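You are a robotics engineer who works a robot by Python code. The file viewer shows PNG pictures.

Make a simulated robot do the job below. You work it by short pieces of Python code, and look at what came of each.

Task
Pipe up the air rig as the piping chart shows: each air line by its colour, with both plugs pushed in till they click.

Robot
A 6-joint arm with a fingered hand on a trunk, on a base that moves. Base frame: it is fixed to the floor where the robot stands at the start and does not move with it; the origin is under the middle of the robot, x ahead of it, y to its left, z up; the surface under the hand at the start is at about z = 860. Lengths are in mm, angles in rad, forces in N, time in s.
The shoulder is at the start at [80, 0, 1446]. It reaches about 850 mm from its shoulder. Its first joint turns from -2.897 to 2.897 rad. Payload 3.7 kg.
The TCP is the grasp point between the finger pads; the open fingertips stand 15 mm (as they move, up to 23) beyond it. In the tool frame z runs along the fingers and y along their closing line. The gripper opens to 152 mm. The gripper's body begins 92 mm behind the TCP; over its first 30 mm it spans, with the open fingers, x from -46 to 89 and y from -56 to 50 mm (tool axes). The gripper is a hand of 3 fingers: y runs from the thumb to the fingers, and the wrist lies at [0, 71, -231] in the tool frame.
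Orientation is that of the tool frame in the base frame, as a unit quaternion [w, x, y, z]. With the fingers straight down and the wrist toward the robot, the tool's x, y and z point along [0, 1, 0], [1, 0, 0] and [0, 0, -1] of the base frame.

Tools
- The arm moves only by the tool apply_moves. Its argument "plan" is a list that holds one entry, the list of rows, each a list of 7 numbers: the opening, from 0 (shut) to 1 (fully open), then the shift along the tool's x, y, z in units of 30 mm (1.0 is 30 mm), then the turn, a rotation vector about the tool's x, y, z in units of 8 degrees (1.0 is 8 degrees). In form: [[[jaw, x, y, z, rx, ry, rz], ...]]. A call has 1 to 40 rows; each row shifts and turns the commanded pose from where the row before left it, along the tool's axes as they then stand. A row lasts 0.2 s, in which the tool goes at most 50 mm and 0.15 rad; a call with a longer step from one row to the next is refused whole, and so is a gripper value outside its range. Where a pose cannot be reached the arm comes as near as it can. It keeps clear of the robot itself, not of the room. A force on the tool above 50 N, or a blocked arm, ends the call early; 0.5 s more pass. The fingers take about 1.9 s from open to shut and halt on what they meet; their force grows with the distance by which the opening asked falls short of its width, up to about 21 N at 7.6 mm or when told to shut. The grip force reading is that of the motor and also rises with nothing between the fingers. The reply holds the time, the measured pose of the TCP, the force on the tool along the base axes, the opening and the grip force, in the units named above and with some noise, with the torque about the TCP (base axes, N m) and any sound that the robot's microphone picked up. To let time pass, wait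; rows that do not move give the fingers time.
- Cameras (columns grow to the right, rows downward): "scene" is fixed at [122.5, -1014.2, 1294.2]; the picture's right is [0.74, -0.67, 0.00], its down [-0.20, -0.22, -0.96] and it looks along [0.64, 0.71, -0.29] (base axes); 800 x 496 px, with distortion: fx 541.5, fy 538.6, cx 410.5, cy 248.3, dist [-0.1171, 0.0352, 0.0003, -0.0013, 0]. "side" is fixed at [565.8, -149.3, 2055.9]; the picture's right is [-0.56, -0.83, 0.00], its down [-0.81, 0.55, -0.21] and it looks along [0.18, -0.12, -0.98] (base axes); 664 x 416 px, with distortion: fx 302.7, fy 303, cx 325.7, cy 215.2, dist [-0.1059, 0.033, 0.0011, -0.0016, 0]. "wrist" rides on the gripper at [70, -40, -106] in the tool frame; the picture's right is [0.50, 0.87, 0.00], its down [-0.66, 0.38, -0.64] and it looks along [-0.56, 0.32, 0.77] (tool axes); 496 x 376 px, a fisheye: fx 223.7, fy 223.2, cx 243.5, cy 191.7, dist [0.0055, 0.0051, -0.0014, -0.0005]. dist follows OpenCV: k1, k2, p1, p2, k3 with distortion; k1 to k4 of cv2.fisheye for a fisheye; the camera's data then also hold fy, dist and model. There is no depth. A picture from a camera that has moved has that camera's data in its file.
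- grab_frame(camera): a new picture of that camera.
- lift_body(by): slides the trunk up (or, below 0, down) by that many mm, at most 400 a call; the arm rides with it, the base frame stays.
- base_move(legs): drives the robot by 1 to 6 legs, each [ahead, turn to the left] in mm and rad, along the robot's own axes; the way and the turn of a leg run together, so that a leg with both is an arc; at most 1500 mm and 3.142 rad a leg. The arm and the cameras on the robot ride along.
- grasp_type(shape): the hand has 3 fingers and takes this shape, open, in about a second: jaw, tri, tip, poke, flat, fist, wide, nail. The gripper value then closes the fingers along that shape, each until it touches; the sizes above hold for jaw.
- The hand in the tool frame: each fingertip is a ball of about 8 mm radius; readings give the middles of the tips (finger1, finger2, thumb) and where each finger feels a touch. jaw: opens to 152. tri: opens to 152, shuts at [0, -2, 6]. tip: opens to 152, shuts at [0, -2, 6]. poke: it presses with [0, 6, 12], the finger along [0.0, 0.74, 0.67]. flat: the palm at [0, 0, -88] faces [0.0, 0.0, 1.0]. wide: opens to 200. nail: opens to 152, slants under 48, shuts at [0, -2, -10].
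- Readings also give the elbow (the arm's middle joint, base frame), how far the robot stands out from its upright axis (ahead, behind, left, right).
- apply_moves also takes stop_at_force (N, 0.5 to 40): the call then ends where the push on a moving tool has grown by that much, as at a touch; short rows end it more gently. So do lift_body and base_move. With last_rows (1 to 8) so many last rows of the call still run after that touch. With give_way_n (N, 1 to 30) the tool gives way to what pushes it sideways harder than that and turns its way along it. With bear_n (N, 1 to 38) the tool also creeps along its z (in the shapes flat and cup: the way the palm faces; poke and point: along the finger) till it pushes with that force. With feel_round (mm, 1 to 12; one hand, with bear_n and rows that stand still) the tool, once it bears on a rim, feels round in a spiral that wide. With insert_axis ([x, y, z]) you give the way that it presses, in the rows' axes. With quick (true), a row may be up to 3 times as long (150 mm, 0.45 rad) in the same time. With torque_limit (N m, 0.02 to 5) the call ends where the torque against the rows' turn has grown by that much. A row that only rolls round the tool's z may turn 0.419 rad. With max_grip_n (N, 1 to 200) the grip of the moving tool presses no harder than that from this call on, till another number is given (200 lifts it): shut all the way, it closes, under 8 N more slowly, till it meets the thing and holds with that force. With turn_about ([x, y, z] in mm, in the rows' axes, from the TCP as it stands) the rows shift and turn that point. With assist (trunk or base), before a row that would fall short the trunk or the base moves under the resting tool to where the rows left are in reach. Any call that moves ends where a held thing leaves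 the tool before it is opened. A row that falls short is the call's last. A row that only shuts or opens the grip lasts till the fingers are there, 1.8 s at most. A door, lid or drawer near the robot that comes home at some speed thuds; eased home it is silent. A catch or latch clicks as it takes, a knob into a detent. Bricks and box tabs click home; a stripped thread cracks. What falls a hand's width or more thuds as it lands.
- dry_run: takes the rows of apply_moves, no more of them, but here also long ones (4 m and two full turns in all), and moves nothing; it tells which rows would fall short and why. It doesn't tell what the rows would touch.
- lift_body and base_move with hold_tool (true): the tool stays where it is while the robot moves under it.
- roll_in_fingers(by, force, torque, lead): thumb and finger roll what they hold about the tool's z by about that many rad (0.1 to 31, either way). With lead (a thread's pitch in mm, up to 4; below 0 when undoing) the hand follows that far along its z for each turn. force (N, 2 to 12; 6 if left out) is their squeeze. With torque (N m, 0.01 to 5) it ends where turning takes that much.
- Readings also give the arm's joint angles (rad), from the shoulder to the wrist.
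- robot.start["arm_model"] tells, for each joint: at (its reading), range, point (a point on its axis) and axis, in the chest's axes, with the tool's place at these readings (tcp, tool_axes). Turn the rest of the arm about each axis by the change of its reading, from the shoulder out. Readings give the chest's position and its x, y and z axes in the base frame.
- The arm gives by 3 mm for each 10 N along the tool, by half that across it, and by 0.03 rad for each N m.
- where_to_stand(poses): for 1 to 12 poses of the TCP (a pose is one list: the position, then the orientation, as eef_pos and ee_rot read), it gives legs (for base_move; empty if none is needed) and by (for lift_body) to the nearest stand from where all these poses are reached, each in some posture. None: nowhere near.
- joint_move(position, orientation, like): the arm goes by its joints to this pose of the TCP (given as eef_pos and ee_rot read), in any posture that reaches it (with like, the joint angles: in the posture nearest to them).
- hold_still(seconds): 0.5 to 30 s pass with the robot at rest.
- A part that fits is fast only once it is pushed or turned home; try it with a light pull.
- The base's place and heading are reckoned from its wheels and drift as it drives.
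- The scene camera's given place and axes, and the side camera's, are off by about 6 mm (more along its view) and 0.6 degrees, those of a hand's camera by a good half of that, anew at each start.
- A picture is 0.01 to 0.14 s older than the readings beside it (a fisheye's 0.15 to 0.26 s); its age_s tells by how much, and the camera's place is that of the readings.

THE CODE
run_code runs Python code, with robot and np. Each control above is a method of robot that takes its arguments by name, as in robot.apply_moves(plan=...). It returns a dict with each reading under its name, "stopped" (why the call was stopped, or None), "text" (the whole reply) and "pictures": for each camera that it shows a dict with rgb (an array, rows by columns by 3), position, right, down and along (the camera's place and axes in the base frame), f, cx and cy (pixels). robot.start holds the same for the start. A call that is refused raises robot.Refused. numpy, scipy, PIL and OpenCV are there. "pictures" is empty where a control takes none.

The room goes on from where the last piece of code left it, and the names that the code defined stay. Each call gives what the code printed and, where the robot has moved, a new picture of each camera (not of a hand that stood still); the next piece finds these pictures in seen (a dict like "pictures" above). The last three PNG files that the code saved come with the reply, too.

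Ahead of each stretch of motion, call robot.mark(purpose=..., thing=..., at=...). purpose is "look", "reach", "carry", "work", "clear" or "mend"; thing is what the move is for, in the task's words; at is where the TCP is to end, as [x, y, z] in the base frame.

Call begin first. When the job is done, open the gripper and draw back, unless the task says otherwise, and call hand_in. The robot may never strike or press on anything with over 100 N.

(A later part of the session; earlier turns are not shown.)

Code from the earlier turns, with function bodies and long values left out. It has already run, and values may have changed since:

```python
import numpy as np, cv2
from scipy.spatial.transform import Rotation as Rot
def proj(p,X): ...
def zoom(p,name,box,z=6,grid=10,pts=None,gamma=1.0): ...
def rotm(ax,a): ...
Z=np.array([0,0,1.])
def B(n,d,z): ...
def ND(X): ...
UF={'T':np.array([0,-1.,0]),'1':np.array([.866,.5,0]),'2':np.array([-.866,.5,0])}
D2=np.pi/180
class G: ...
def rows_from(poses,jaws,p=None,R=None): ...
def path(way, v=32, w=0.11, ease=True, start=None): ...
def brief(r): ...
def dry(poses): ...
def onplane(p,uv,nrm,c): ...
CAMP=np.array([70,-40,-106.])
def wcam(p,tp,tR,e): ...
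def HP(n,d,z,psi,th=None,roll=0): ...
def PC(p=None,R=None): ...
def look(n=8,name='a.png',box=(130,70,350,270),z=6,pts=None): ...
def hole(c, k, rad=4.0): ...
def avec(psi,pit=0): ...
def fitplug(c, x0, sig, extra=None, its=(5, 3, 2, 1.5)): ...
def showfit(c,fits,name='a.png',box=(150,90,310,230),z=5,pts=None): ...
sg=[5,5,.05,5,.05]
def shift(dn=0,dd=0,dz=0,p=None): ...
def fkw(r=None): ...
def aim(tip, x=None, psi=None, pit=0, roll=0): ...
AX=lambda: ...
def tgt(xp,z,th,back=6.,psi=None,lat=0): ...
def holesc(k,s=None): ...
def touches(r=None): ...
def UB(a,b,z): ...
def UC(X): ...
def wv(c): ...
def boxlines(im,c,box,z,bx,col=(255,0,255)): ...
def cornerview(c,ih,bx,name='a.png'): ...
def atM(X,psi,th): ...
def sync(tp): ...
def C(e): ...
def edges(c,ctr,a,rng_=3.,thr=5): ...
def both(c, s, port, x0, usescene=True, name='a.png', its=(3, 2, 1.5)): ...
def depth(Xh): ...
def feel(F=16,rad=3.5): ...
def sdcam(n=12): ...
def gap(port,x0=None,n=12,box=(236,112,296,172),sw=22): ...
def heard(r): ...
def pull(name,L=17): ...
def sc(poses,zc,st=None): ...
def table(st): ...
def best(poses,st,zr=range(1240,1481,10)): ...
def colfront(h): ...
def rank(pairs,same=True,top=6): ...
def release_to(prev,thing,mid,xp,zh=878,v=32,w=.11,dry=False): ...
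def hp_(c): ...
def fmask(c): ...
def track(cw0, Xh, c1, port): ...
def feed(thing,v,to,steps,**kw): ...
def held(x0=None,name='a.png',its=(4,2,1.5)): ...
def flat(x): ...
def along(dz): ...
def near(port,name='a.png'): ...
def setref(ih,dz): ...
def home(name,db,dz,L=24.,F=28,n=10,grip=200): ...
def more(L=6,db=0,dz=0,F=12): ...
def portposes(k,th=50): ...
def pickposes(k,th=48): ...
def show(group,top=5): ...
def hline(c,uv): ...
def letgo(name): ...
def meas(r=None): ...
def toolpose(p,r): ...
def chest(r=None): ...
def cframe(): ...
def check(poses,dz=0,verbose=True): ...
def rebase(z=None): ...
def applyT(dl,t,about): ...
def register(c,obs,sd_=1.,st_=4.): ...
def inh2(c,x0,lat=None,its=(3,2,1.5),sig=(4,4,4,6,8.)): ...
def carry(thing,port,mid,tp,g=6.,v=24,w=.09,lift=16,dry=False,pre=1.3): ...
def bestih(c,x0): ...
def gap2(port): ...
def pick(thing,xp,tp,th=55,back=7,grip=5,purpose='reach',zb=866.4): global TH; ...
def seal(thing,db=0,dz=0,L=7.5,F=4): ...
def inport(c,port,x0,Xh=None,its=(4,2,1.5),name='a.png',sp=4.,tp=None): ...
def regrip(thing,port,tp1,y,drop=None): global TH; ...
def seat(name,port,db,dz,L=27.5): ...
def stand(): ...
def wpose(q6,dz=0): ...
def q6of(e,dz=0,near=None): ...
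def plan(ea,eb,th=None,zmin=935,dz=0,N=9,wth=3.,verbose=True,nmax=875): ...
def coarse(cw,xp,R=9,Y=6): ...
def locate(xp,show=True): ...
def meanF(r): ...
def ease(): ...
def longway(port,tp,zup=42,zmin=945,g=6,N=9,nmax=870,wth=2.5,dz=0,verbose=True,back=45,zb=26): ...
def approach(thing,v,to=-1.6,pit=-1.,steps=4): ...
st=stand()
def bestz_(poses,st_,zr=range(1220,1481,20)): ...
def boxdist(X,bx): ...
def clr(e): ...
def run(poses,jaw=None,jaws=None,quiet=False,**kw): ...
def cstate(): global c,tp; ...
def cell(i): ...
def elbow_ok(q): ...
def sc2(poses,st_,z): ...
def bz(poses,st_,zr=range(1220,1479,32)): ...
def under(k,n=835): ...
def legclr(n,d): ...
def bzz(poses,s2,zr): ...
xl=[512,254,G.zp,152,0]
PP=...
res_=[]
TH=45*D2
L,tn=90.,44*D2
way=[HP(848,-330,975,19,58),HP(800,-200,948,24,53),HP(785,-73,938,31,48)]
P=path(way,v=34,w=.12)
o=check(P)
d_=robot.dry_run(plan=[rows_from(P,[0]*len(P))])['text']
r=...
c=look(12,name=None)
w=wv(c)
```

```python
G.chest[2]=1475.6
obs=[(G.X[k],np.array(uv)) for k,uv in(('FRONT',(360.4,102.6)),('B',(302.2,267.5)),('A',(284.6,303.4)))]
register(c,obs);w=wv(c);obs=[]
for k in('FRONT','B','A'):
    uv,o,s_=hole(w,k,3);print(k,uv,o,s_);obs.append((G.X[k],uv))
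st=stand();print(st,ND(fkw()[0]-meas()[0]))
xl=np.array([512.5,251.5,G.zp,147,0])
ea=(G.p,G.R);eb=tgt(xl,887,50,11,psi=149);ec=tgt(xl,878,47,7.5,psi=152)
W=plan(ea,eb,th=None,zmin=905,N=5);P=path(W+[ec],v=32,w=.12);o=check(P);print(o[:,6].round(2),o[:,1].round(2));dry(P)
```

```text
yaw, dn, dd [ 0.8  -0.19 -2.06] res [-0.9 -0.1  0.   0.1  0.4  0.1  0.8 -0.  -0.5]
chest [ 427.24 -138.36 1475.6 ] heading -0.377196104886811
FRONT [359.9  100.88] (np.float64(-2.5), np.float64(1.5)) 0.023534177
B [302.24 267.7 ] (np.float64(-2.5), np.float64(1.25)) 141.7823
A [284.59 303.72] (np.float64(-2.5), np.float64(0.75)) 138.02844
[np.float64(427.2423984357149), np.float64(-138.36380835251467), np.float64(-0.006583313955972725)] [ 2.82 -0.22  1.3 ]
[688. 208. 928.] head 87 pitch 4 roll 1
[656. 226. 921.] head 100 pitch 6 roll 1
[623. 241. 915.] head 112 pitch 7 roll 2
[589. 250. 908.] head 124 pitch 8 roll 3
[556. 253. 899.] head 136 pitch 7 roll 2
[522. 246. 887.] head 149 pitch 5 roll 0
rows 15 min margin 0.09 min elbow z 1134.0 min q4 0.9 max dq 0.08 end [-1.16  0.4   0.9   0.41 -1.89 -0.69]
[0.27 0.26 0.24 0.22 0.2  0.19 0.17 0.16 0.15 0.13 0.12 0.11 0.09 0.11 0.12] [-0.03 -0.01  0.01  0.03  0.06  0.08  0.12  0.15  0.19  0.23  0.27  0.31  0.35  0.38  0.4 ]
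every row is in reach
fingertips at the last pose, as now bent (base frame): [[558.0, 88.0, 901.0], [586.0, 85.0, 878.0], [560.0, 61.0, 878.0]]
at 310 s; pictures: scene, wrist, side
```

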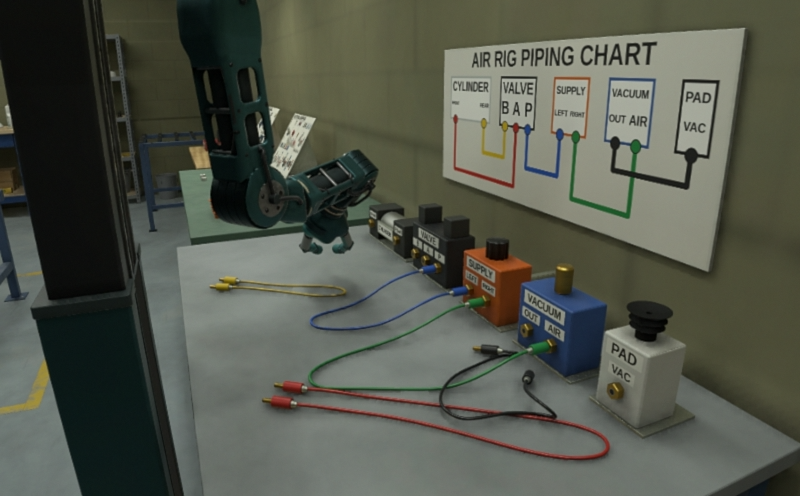

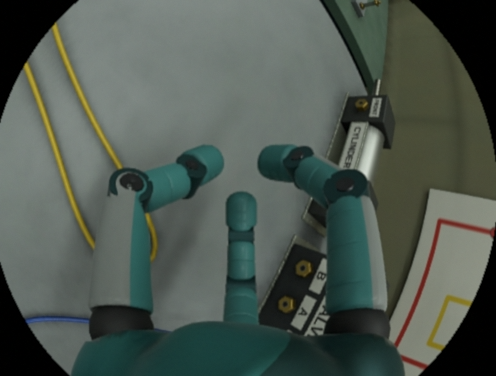

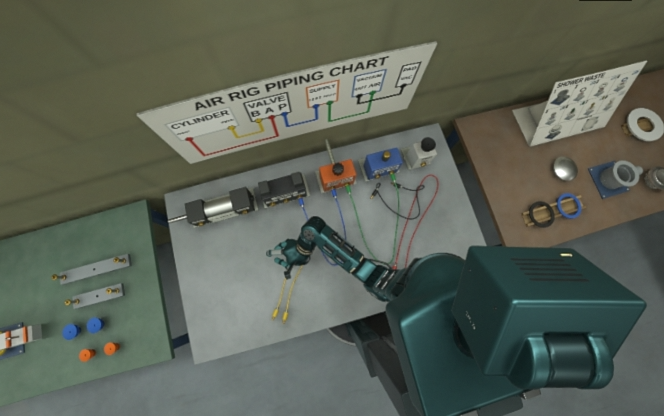

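```python
r=run(P+[P[-1]])
xp,tp,cw=locate(xl)
x2=coarse(cw,[492.5,217.5,G.zp,156,0]);f2=fitplug(cw,x2,sg,its=(2,1.5,1.5));print(f2[0]);a=avec(xp[3]*D2);v=B(*f2[0][:3])-B(*xp[:3]);print('neighbour ahead %.1f left %.1f'%(v@a,v@np.cross(Z,a)))
showfit(cw,[fitplug(cw,xp,sg,its=(1.5,)),f2],'a.png',(130,80,310,230),5);
```

```text
t 313.3 stop None ND [518.89 246.49 889.5 ] err [ 2.1  -1.99  0.28] 0.002 F [ 0.32 -0.   -0.1 ] w 25.5 0.1 tips [[17.8, 10.3, 6.2], [-18.2, 10.6, 6.3], [0.0, -21.3, 6.2]] q [-1.152, 0.396, 0.0, 0.911, 0.408, -1.892, -0.7] chest z 1476.0
   > joints allow a turn about the tool's z of: [0.873, -2.443]
plug [516.09 252.34 866.93 142.91  -0.  ] from pinch: ahead 7.3 left -2.6 up -10.7
[495.28 218.33 866.93 151.6    0.  ]
neighbour ahead -3.9 left 39.7
at 313 s; pictures: scene, wrist, side, a.png
```

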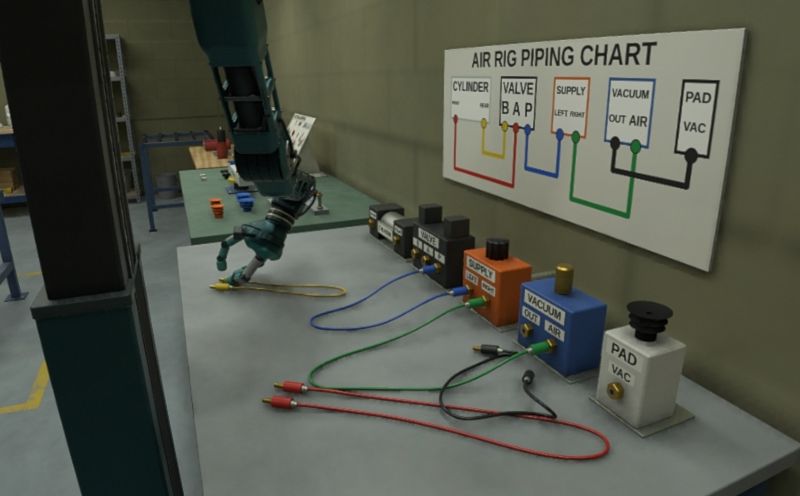

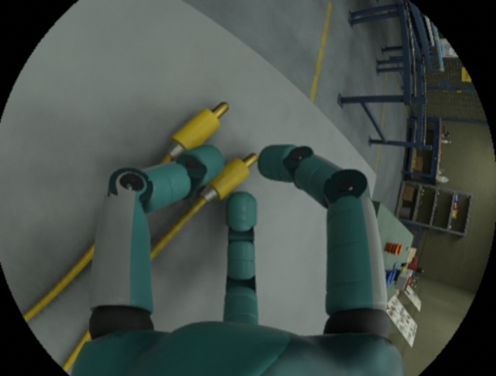

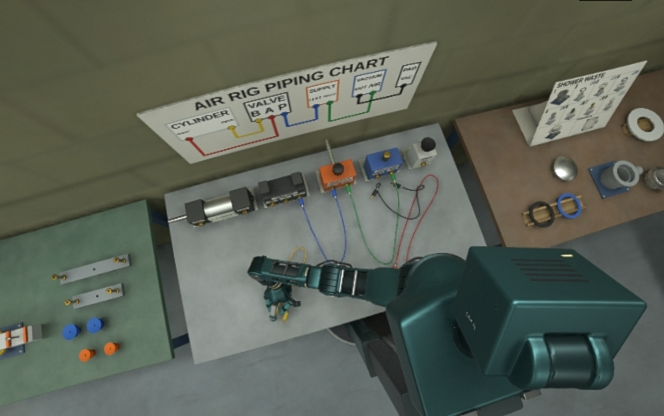

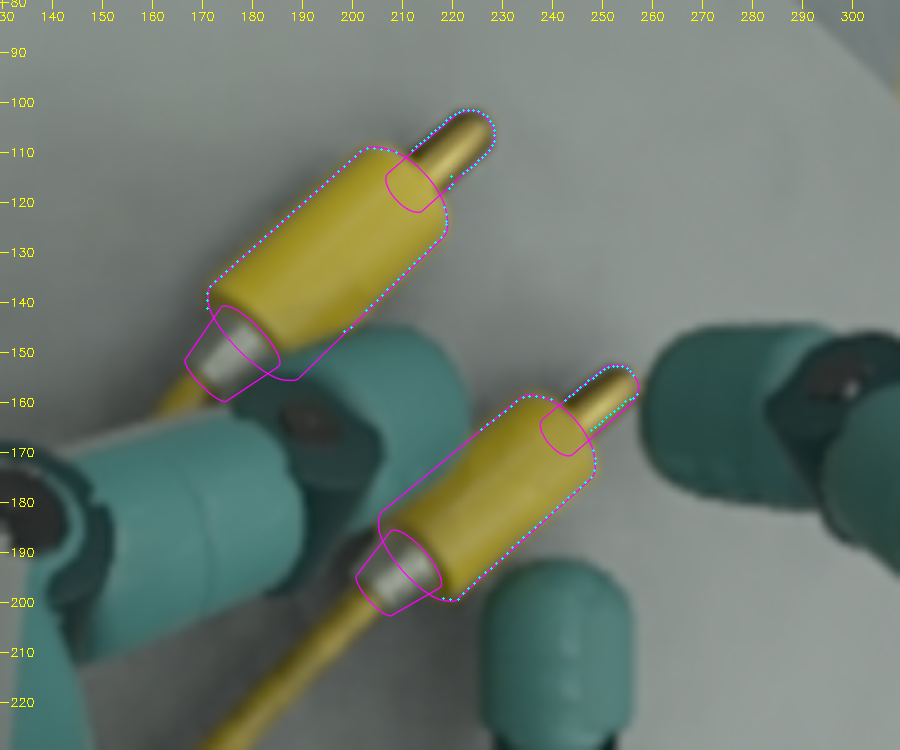

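```python
cT=wcam(cw['raw'],np.zeros(3),np.eye(3),G.we)
for hw in(6,7,8,9):
    X=onplane(cT,(192,164),np.array([1.,0,0]),hw);X2=onplane(cT,(128.5,182.5),np.array([1.,0,0]),hw+1);e=onplane(cT,(206.5,172),np.array([1.,0,0]),hw);e2=onplane(cT,(182,188),np.array([1.,0,0]),hw)
    u=UF['1']/np.linalg.norm(UF['1']);nrm=np.cross([0,0,1.],u);sg_=np.sign(nrm@CAMP);Y=onplane(cT,(297,156),nrm,sg_*hw);Y2=onplane(cT,(344.5,183.5),nrm,sg_*(hw+1))
    print(hw,'thumb DIP',X[1:].round(1),'PIP',X2[1:].round(1),'rim',np.linalg.norm(e-X).round(1),'| f1 DIP',round(Y@u,1),round(Y[2],1),'PIP',round(Y2@u,1),round(Y2[2],1))
```

```text
6 thumb DIP [-31.9 -10. ] PIP [-54.7 -40.8] rim 8.6 | f1 DIP 37.7 -6.6 PIP 52.3 -40.0
7 thumb DIP [-32.1 -11.4] PIP [-54.5 -41.8] rim 8.5 | f1 DIP 37.8 -8.1 PIP 52.2 -41.0
8 thumb DIP [-32.2 -12.8] PIP [-54.3 -42.8] rim 8.4 | f1 DIP 37.9 -9.6 PIP 52.0 -42.0
9 thumb DIP [-32.3 -14.2] PIP [-54.  -43.8] rim 8.2 | f1 DIP 38.0 -11.1 PIP 51.9 -43.0
at 313 s; pictures: none, as the robot has not moved
```

```python
def pick2(thing,xp,tp,th=46,back=7,yaw=0,wc=15,grip=7,purpose='reach',zb=866.8):
    global TH
    TH=th*D2;sync(tp)
    robot.mark(purpose=purpose,thing=thing,at=list(map(float,tgt(xp,868,th,back)[0])))
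    z0=PC(*tp)[2];zz=([z0-2.5,872.3] if z0>874 else [z0-.7])+[870,868.4,zb+.5,zb+.1,zb];E=[C(tgt(xp,z,th,back,psi=xp[3]+yaw,lat=1.07)) for z in zz]
    E[0]=((E[0][0]*2+G.p-Z*(z0-zz[0]))/3,Rot.from_matrix([E[0][1],G.R]).mean().as_matrix());n=len(E)-5;E+=[E[-1]]*4
    r=run(E,jaws=[25/152]*n+[21.7/152]*3+[wc/152]*6,max_grip_n=grip,quiet=True);t=np.array(r['fingertips'])
    print('stop',r['stopped'],[l for l in r['text'].split('\n') if l.startswith('mean')],'w',r['grip_width'],r['grip_force'],'r',np.hypot(t[:,0],t[:,1]).round(1),t[:,2],'q',r['joint angles'])
    ih,tp=held([back,-1,-1.2,-yaw/2,0]);G.ih=ih;return ih,tp
ih,tp=pick2('first yellow plug',xp,tp,th=46,back=6.5,yaw=4)
```

```text
stop None ['mean force: [-0.49, -0.39, 2.15]'] w 17.9 7.0 r [ 9.3 15.8 15.1] [1.7 6.2 5.5] q [-1.155, 0.377, 0.0, 0.913, 0.438, -1.847, -0.62]
ref [519.81 249.64 868.13] in hand [ 6.63 -1.22 -0.49 -0.47  1.03] +- [0.36 0.27 0.44 0.76 1.25] -> axis z 867.64 pitch 1.0 tips [[10.1, -0.9, 16.7], [1.0, -13.3, 0.8], [1.1, 13.0, 1.9]] touch [[15.2, -0.9, 7.2], [0.2, -8.7, 0.6], [-0.0, 7.8, 0.6]]
at 316 s; pictures: scene, wrist, side, a.png
```

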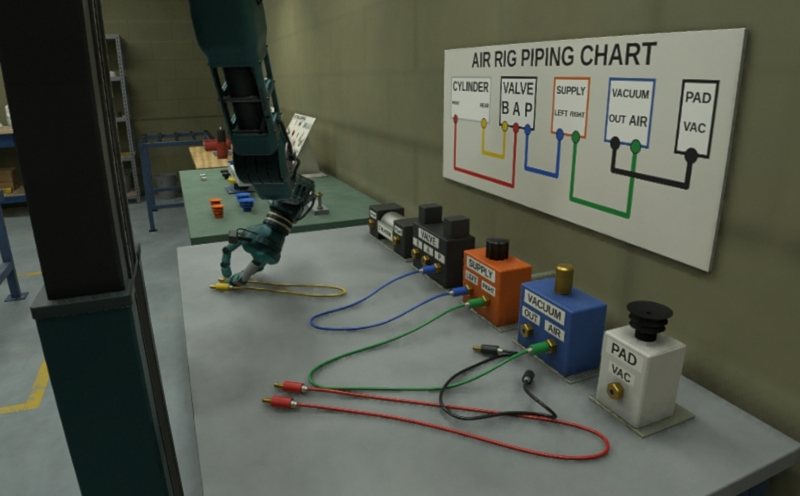

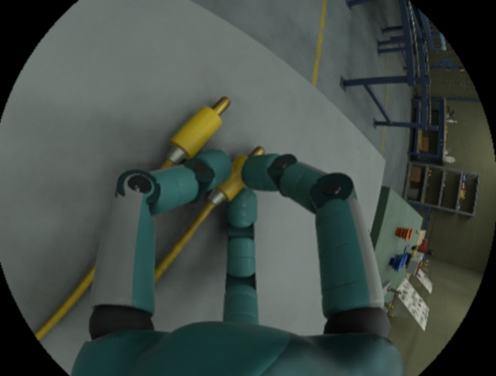

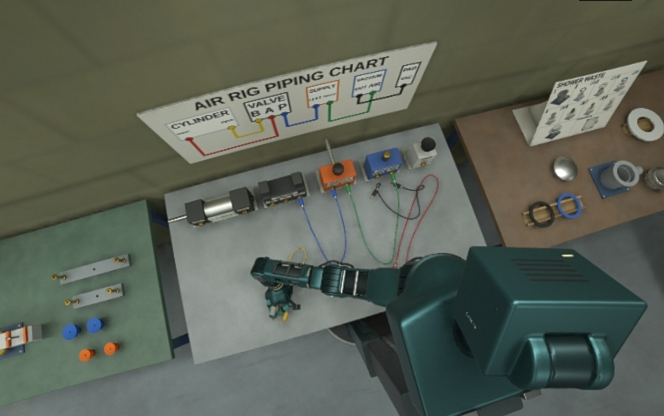

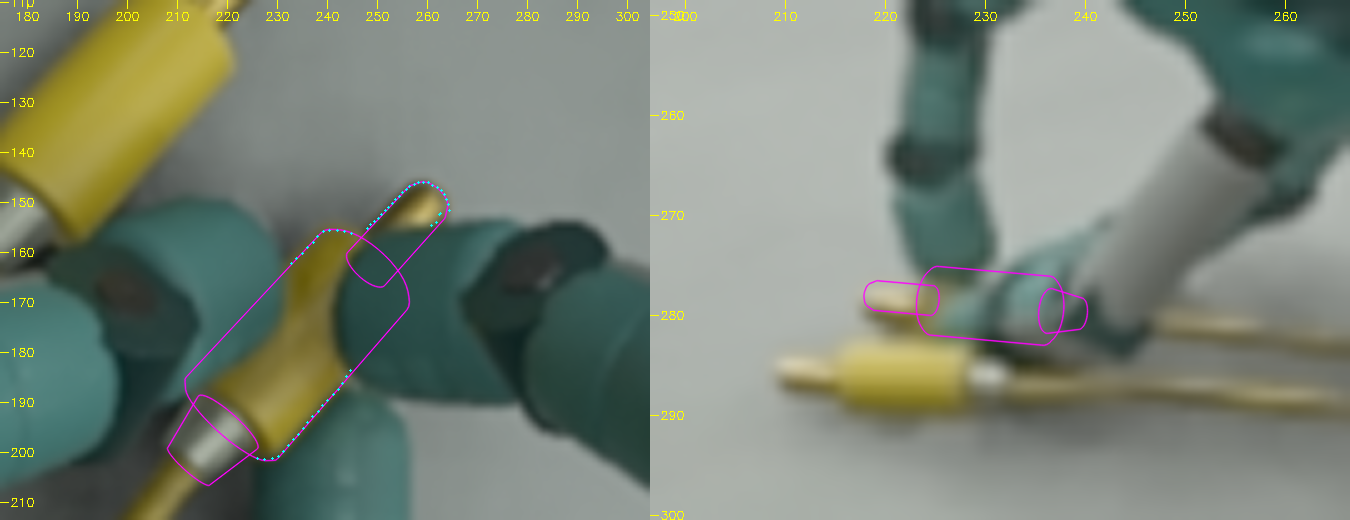

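```python
for zc in(1380,1440,1475.6):print(zc,'B',[round(float(sc2([e],st,zc)),2) for e in portposes('B',46)],'REAR',[round(float(sc2([e],st,zc)),2) for e in portposes('REAR',50)],'A',[round(float(sc2([e],st,zc)),2) for e in portposes('A',46)])
def carry2(thing,port,mid,tp,g=7.,v=26,w=.1,go=False,sag=.6,up=(.6,1.6,3.5,6.5),purpose='carry'):
    sync(tp);G.off=G.off+Z*.25*max(0,meanF(G.r)[2])
    X=G.X[port];x=G.ih.copy();x[2]-=sag;x[4]=min(x[4],0)-1;x[1]=-1.07;e=aim(X-AX()*g,x);e1=aim(X-AX()*(g+18)+Z*2,x)
    P0=[shift(0,0,z) for z in up];P=P0+path([C(q) for q in mid+[e1,e]],v=v,w=w,start=P0[-1] if P0 else None);P=P+[P[-1]]
    o=check(P);print(o[:,6].round(2));d_=robot.dry_run(plan=[rows_from(P,[G.jaw]*len(P))[:40]])['text'];print(d_.split('\n')[0],[clr(q) for q in P[-8::2]])
    if not go or 'every row is in reach' not in d_:return P
    robot.mark(purpose=purpose,thing=thing,at=list(map(float,e[0])))
    r=run(P,quiet=True);t=np.array(r['fingertips']);print('stop',r['stopped'],heard(r),'F',ND(np.array(r['force'])),'w',r['grip_width'],r['grip_force'],'r',np.hypot(t[:,0],t[:,1]).round(1),'touch',touches(),'q',r['joint angles']);return r
mid=[HP(535,256,882,140,47),HP(600,275,898,112,48),HP(690,272,910,75,47),HP(780,232,914,35,46)]
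P=carry2('first yellow plug to VALVE B','B',mid,tp)
```

```text
1380 B [0.77, 0.69, 0.74] REAR [0.68, 0.47, 0.43] A [0.65, 0.43, 0.52]
1440 B [0.8, 0.55, 0.52] REAR [0.51, 0.13, 0.07] A [0.84, 0.55, 0.62]
1475.6 B [0.7, 0.38, 0.34] REAR [0.37, -9.0, -9.0] A [0.79, 0.5, 0.47]
rows 34 min margin 0.13 min elbow z 1134.0 min q4 0.92 max dq 0.12 end [-0.82  0.08  1.47  0.19 -0.87  1.52]
[0.16 0.16 0.15 0.13 0.13 0.13 0.14 0.15 0.17 0.2  0.23 0.26 0.3  0.34 0.38 0.43 0.48 0.53 0.59 0.64 0.69 0.75 0.8  0.84 0.89 0.94 0.97 0.96 0.96
 0.98 1.03 1.07 1.09 1.09]
every row is in reach [{}, {}, {}, {'val': (23.8, 0)}]
at 316 s; pictures: scene, wrist, side
```

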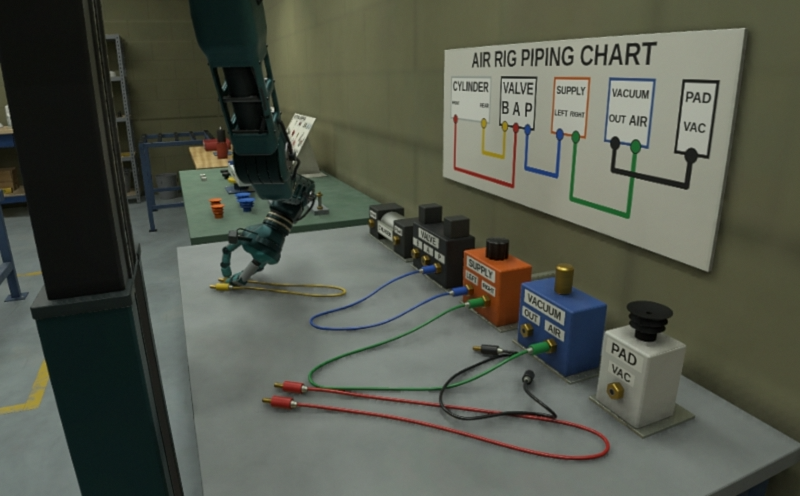

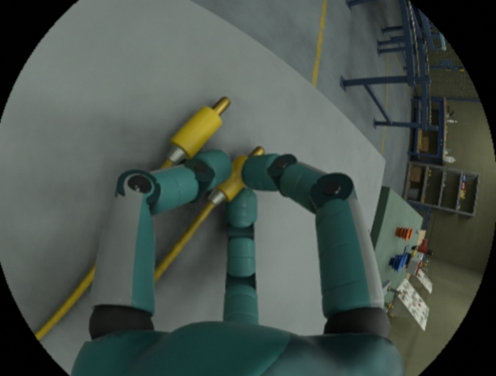

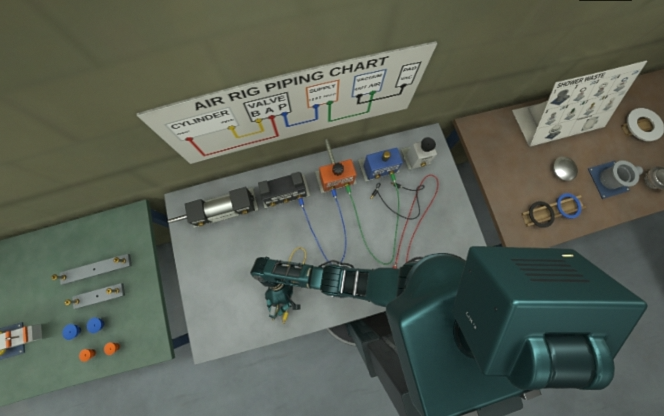

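```python
r=carry2('first yellow plug to VALVE B','B',mid,tp,g=9,go=True)
ih=gap2('B')
```

```text
rows 34 min margin 0.13 min elbow z 1134.0 min q4 0.92 max dq 0.12 end [-0.82  0.08  1.48  0.19 -0.87  1.53]
[0.16 0.16 0.15 0.13 0.13 0.13 0.14 0.15 0.17 0.2  0.23 0.26 0.3  0.34 0.38 0.43 0.48 0.53 0.59 0.64 0.69 0.75 0.8  0.84 0.89 0.94 0.97 0.96 0.96
 0.98 1.03 1.07 1.09 1.09]
every row is in reach [{}, {}, {}, {'val': (25.8, 0)}]
stop None [] F [ 0.25 -0.13 -0.9 ] w 18.7 3.2 r [13.5 16.2 15.6] touch [None, array([ 1.77, -8.22, -0.18]), array([0.21, 7.73, 1.37])] q [-0.819, 0.082, 0.0, 1.473, 0.185, -0.866, 1.524]
hole [0. 0.] 149 Xh-map [0. 0. 0.] 
ih [ 6.89 -1.07 -1.33  1.34  4.92] [0.39 0.27 0.43 0.87 1.47] f1 [14.65  0.18 18.2 ] 
tip-hole [-7.62  0.45  1.82] yaw,pitch [1.7 6. ] z of 3 readings [916.2 915.1 913.4]
[-2.18 -6.68] [[14.7, 0.2, 18.2], [1.1, -13.8, 0.6], [1.0, 13.5, 1.6]]
at 324 s; pictures: scene, wrist, side, a.png
```

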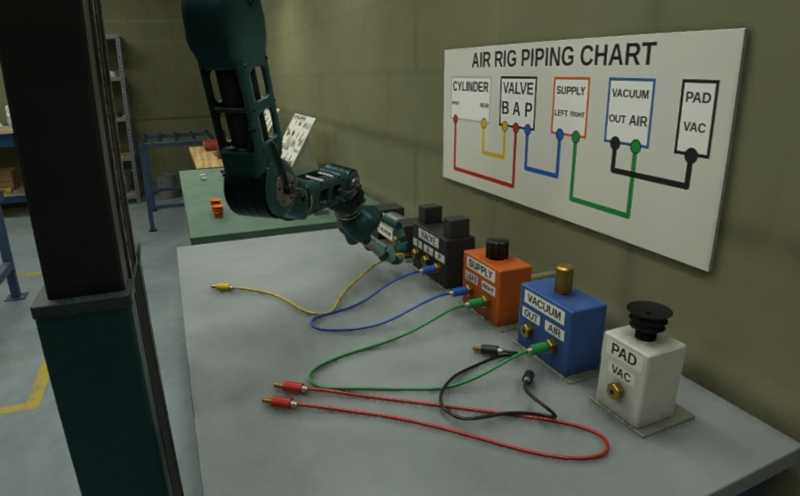

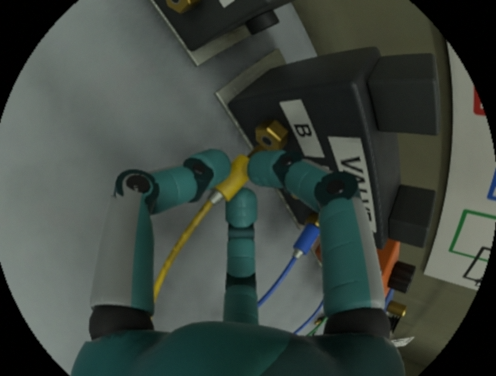

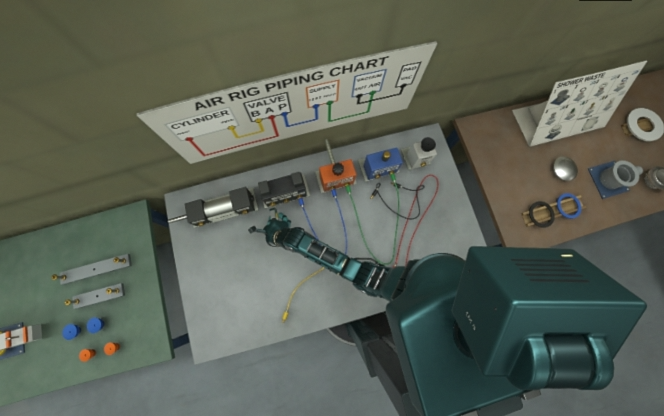

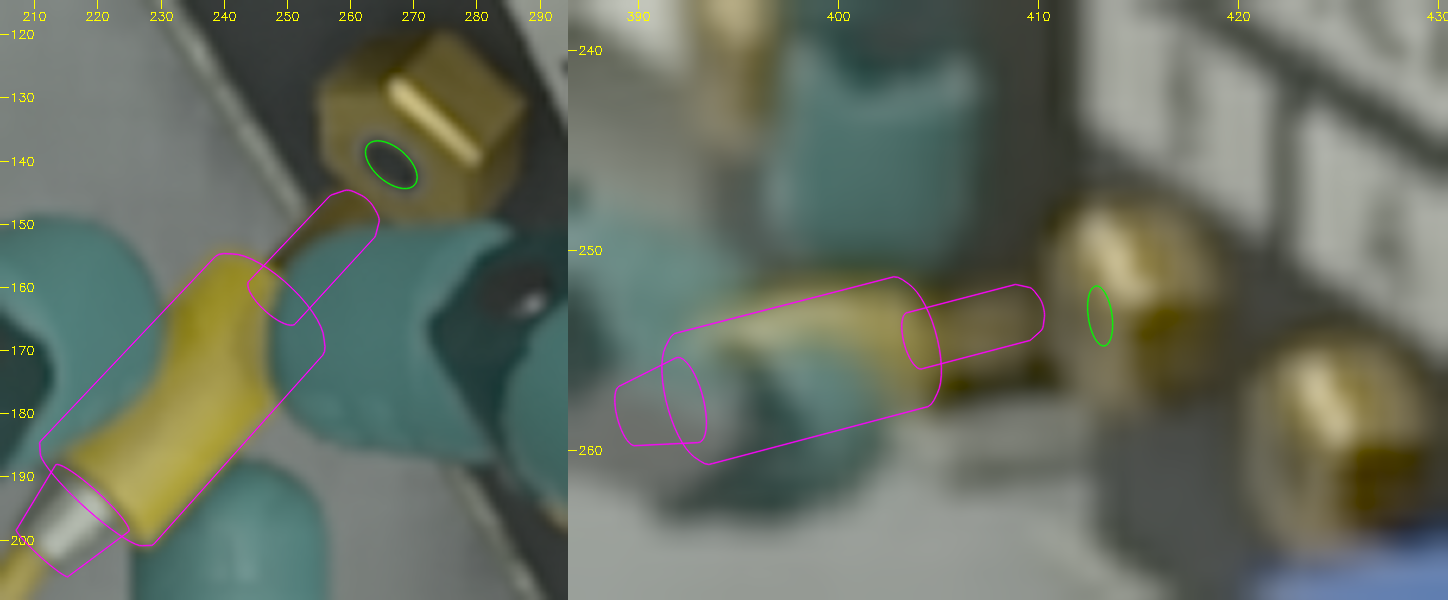

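```python
v=setref(ih,.4)
r=approach('first yellow plug into VALVE B',v,to=-1.8,pit=-.5,steps=4)
v,tp1=near('B')
```

```text
tip-hole used [-7.9   0.69  2.22]
track 3287 corr [ 0.66  0.24 -0.24  0.   -0.02  0.02] rms 0.021 of 0.149
tip-hole [-2.09 -0.11  1.57] shift in hand [ 0.11 -0.04 -0.05 -0.16  0.67] F [-0.41 -0.35 -0.1 ] w 19.3 2.6 [[14.7, 0.2, 18.2], [1.1, -13.8, 0.6], [1.0, 13.5, 1.6]]
at 325 s; pictures: scene, wrist, side, a.png
```

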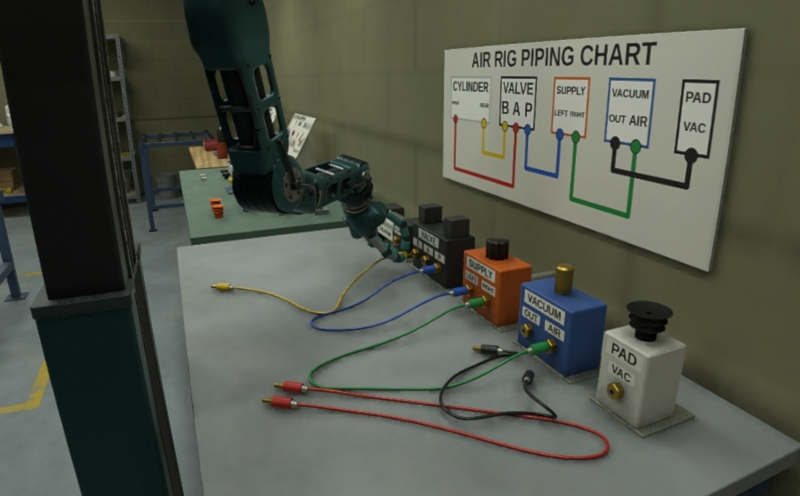

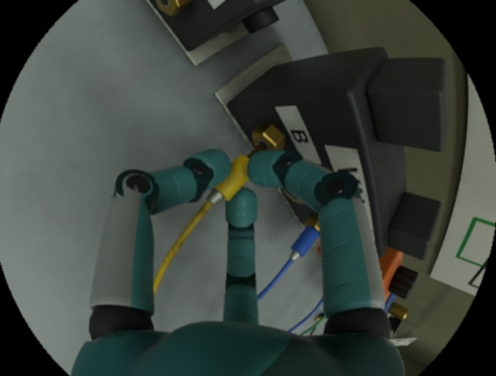

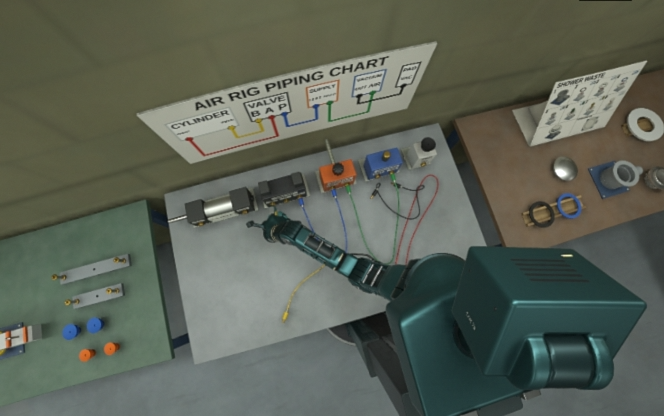

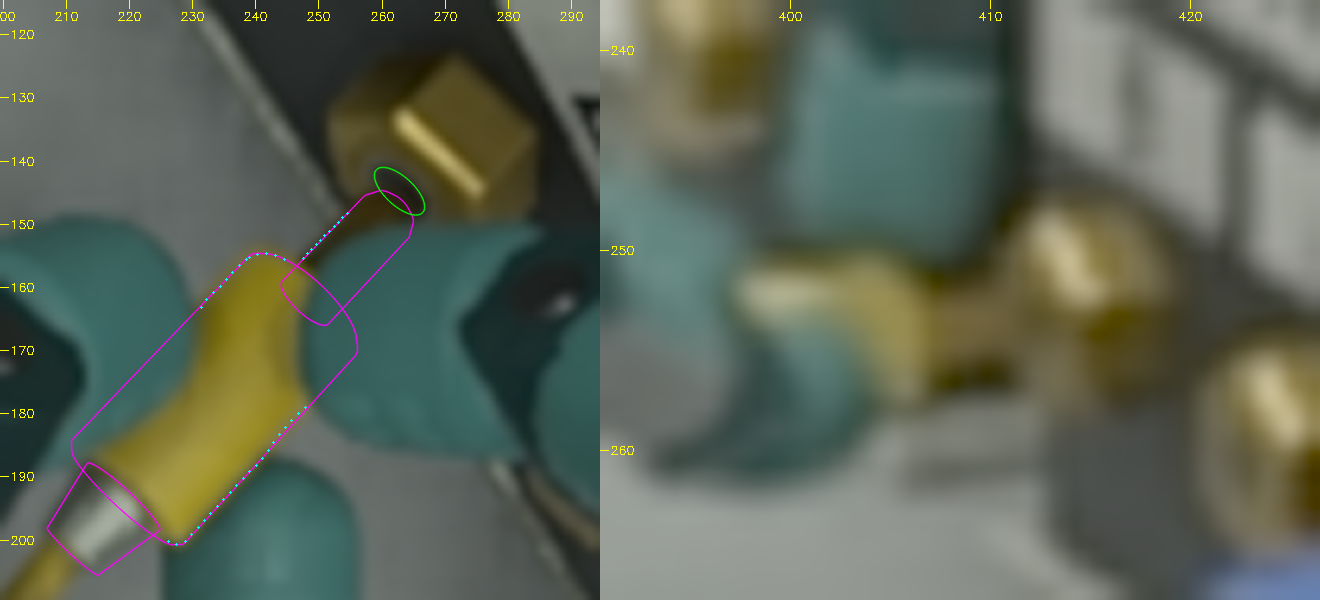

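```python
r=feed('first yellow plug into VALVE B',v,5,7,stop_at_force=3);print(r['stopped'],heard(r))
v,tp1=near('B')
```

```text
None []
track 2595 corr [ 0.3  -0.85 -0.71  0.01 -0.03 -0.  ] rms 0.019 of 0.133
tip-hole [ 4.09 -0.9  -1.35] shift in hand [-0.61 -0.01 -0.24  0.08 -1.42] F [-3.13  0.86  0.2 ] w 18.7 3.3 [[14.7, 0.2, 18.2], [1.0, -15.2, 0.4], [1.0, 13.5, 1.6]]
at 327 s; pictures: scene, wrist, side, a.png
```

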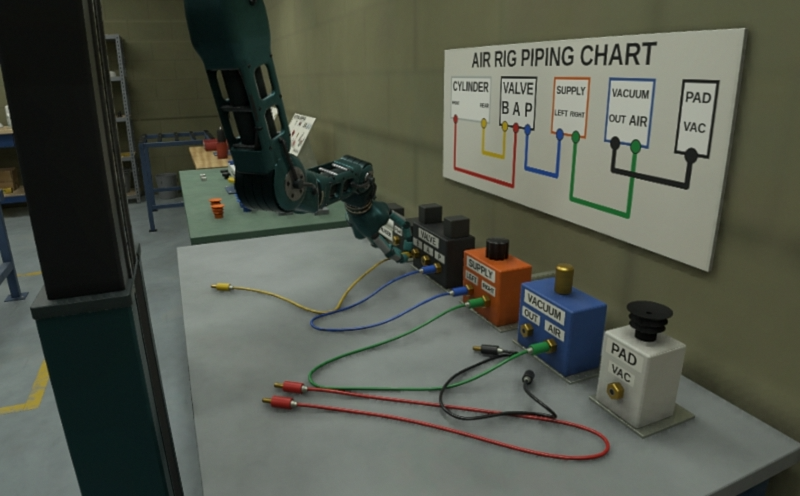

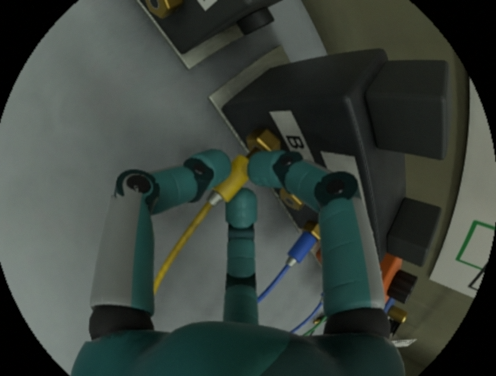

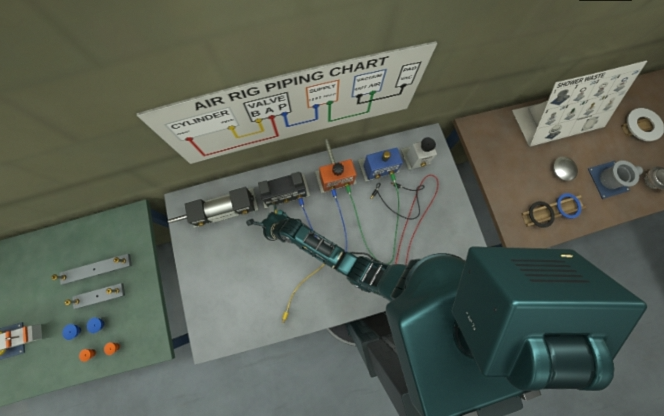

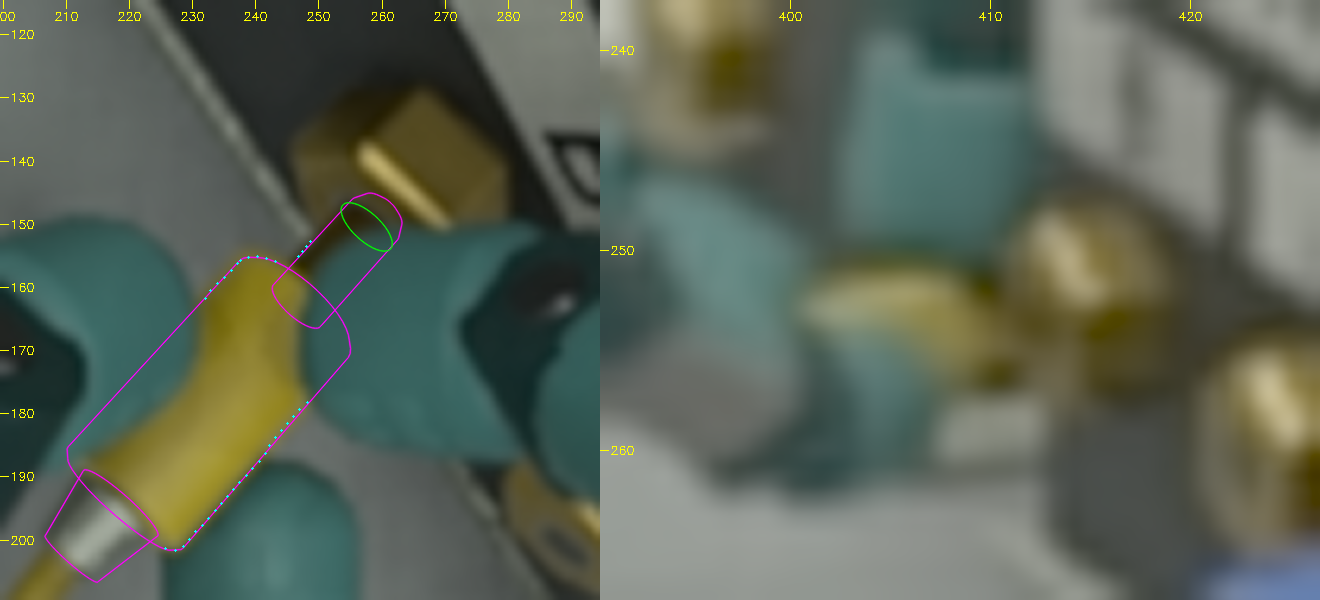

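```python
r=seal('first yellow plug into VALVE B',db=.3,dz=.3,L=7,F=4)
v,tp1=near('B')
```

```text
seal: stopped in row 7:
track 2417 corr [ 0.81 -0.59 -0.33  0.01 -0.08 -0.04] rms 0.021 of 0.127
tip-hole [11.38 -0.91 -0.64] shift in hand [ 0.61  0.01 -2.01 -0.11  1.96] F [-3.16 -0.31  0.8 ] w 17.2 7.4 [[9.9, 0.7, 15.4], [-0.0, -13.9, 3.0], [0.8, 12.5, 2.8]]
at 329 s; pictures: scene, wrist, side, a.png
```

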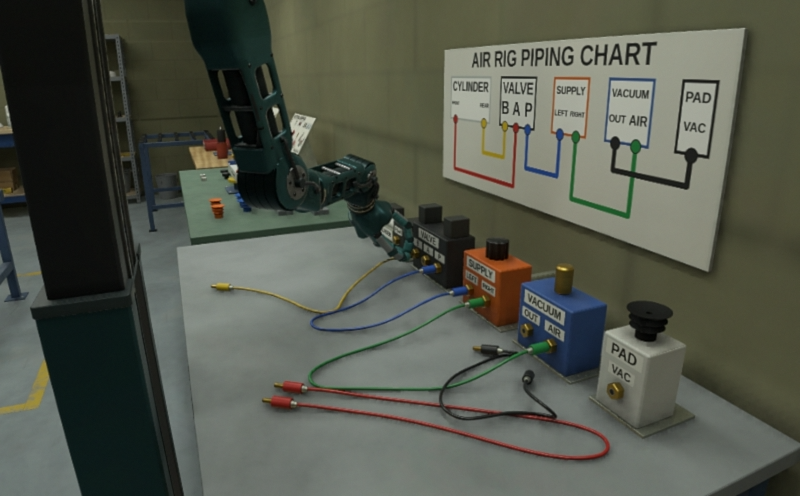

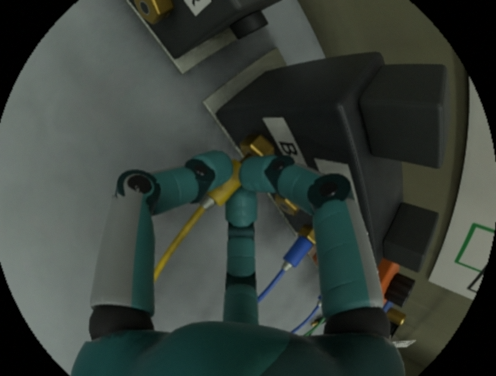

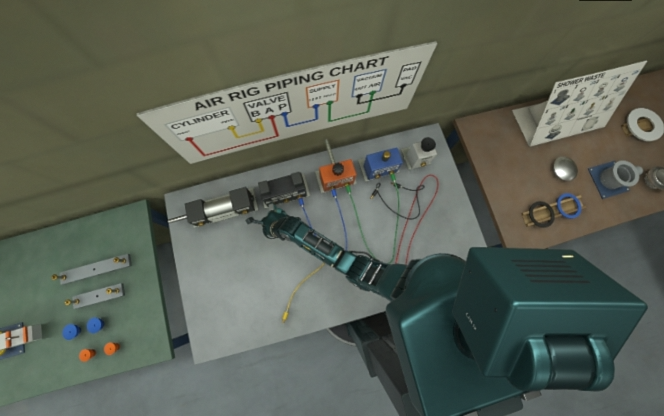

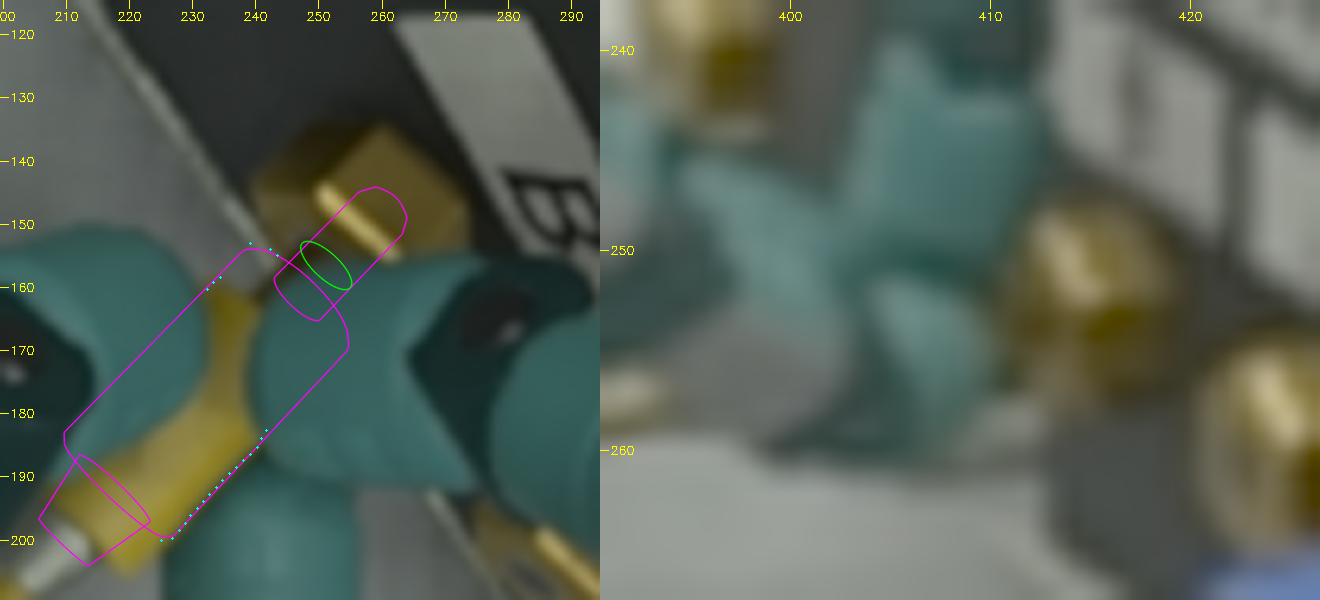

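```python
c=look(14,name=None);Xh=G.ref[1]
y,tp1=inport(c,'B',np.r_[ND(Xh-AX()*25.2),0,0],Xh,tp=tp1);print(touches())
```

```text
plug [891.36 157.95 902.93   0.67   2.48] centre-hole [-24.63  -0.28  -1.19] depth 5.4 ref-hole [-25.58  -0.14   1.5 ]
[array([13.9 ,  0.22,  7.34]), array([ 1.06, -7.2 , -0.63]), array([ 1.3 ,  7.44, -0.09])]
at 329 s; pictures: a.png
```

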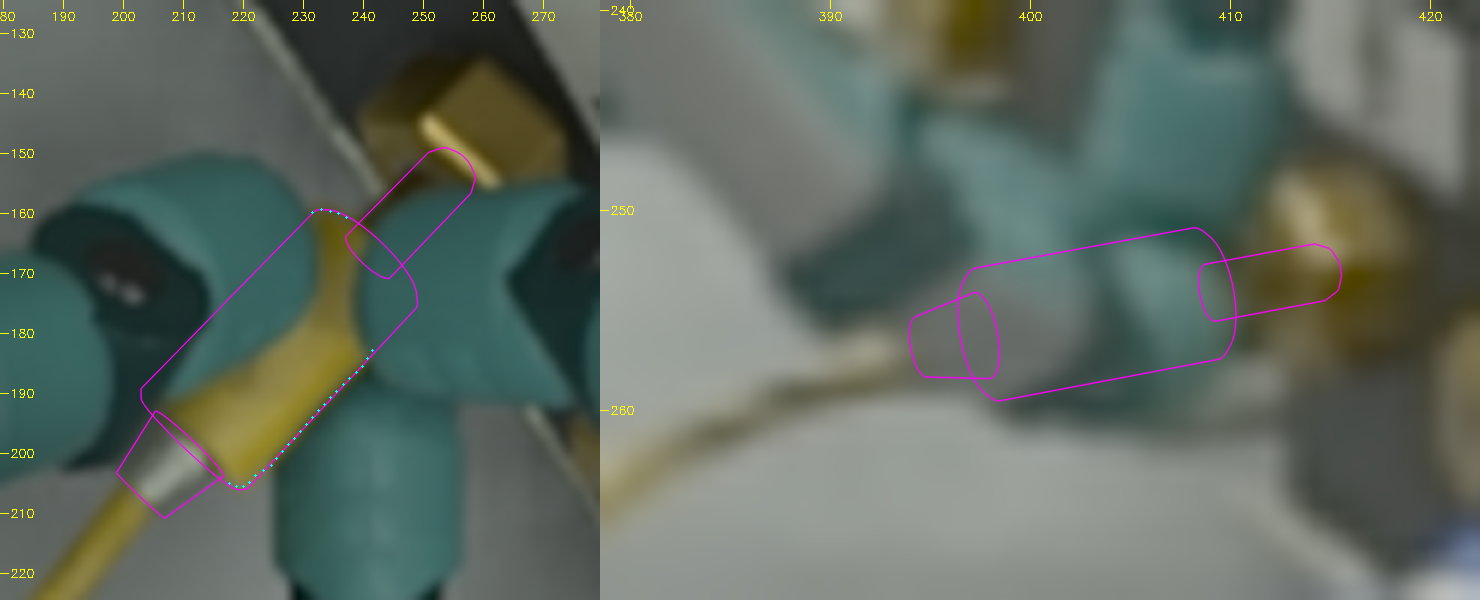

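```python
def theta(tp):return np.arccos(-tp[1][2,2])
TH=theta(tp1);print(TH/D2)
y2,tp2=regrip('first yellow plug in VALVE B','B',tp1,y);print(touches())
```

```text
41.69728440125665
rows 12 min margin 0.19 min elbow z 1137.0 min q4 1.02 max dq 0.55 end [-0.99  0.08  1.02 -1.38 -0.26  2.81]
stop None [] F [ 0.19  0.06 -0.2 ] w 12.9 3.7 [[4.8, 0.1, 22.0], [0.0, -14.8, 2.0], [0.9, 12.5, 2.0]]
plug [889.72 158.95 903.65   0.24   0.89] centre-hole [-26.27   0.73  -0.47] depth 3.8 ref-hole [-30.57   0.41  -8.54]
[array([ 4.87,  0.22, 14.23]), array([ 1.16, -7.54,  4.96]), array([0.62, 7.9 , 4.82])]
at 333 s; pictures: scene, wrist, side, a.png
```

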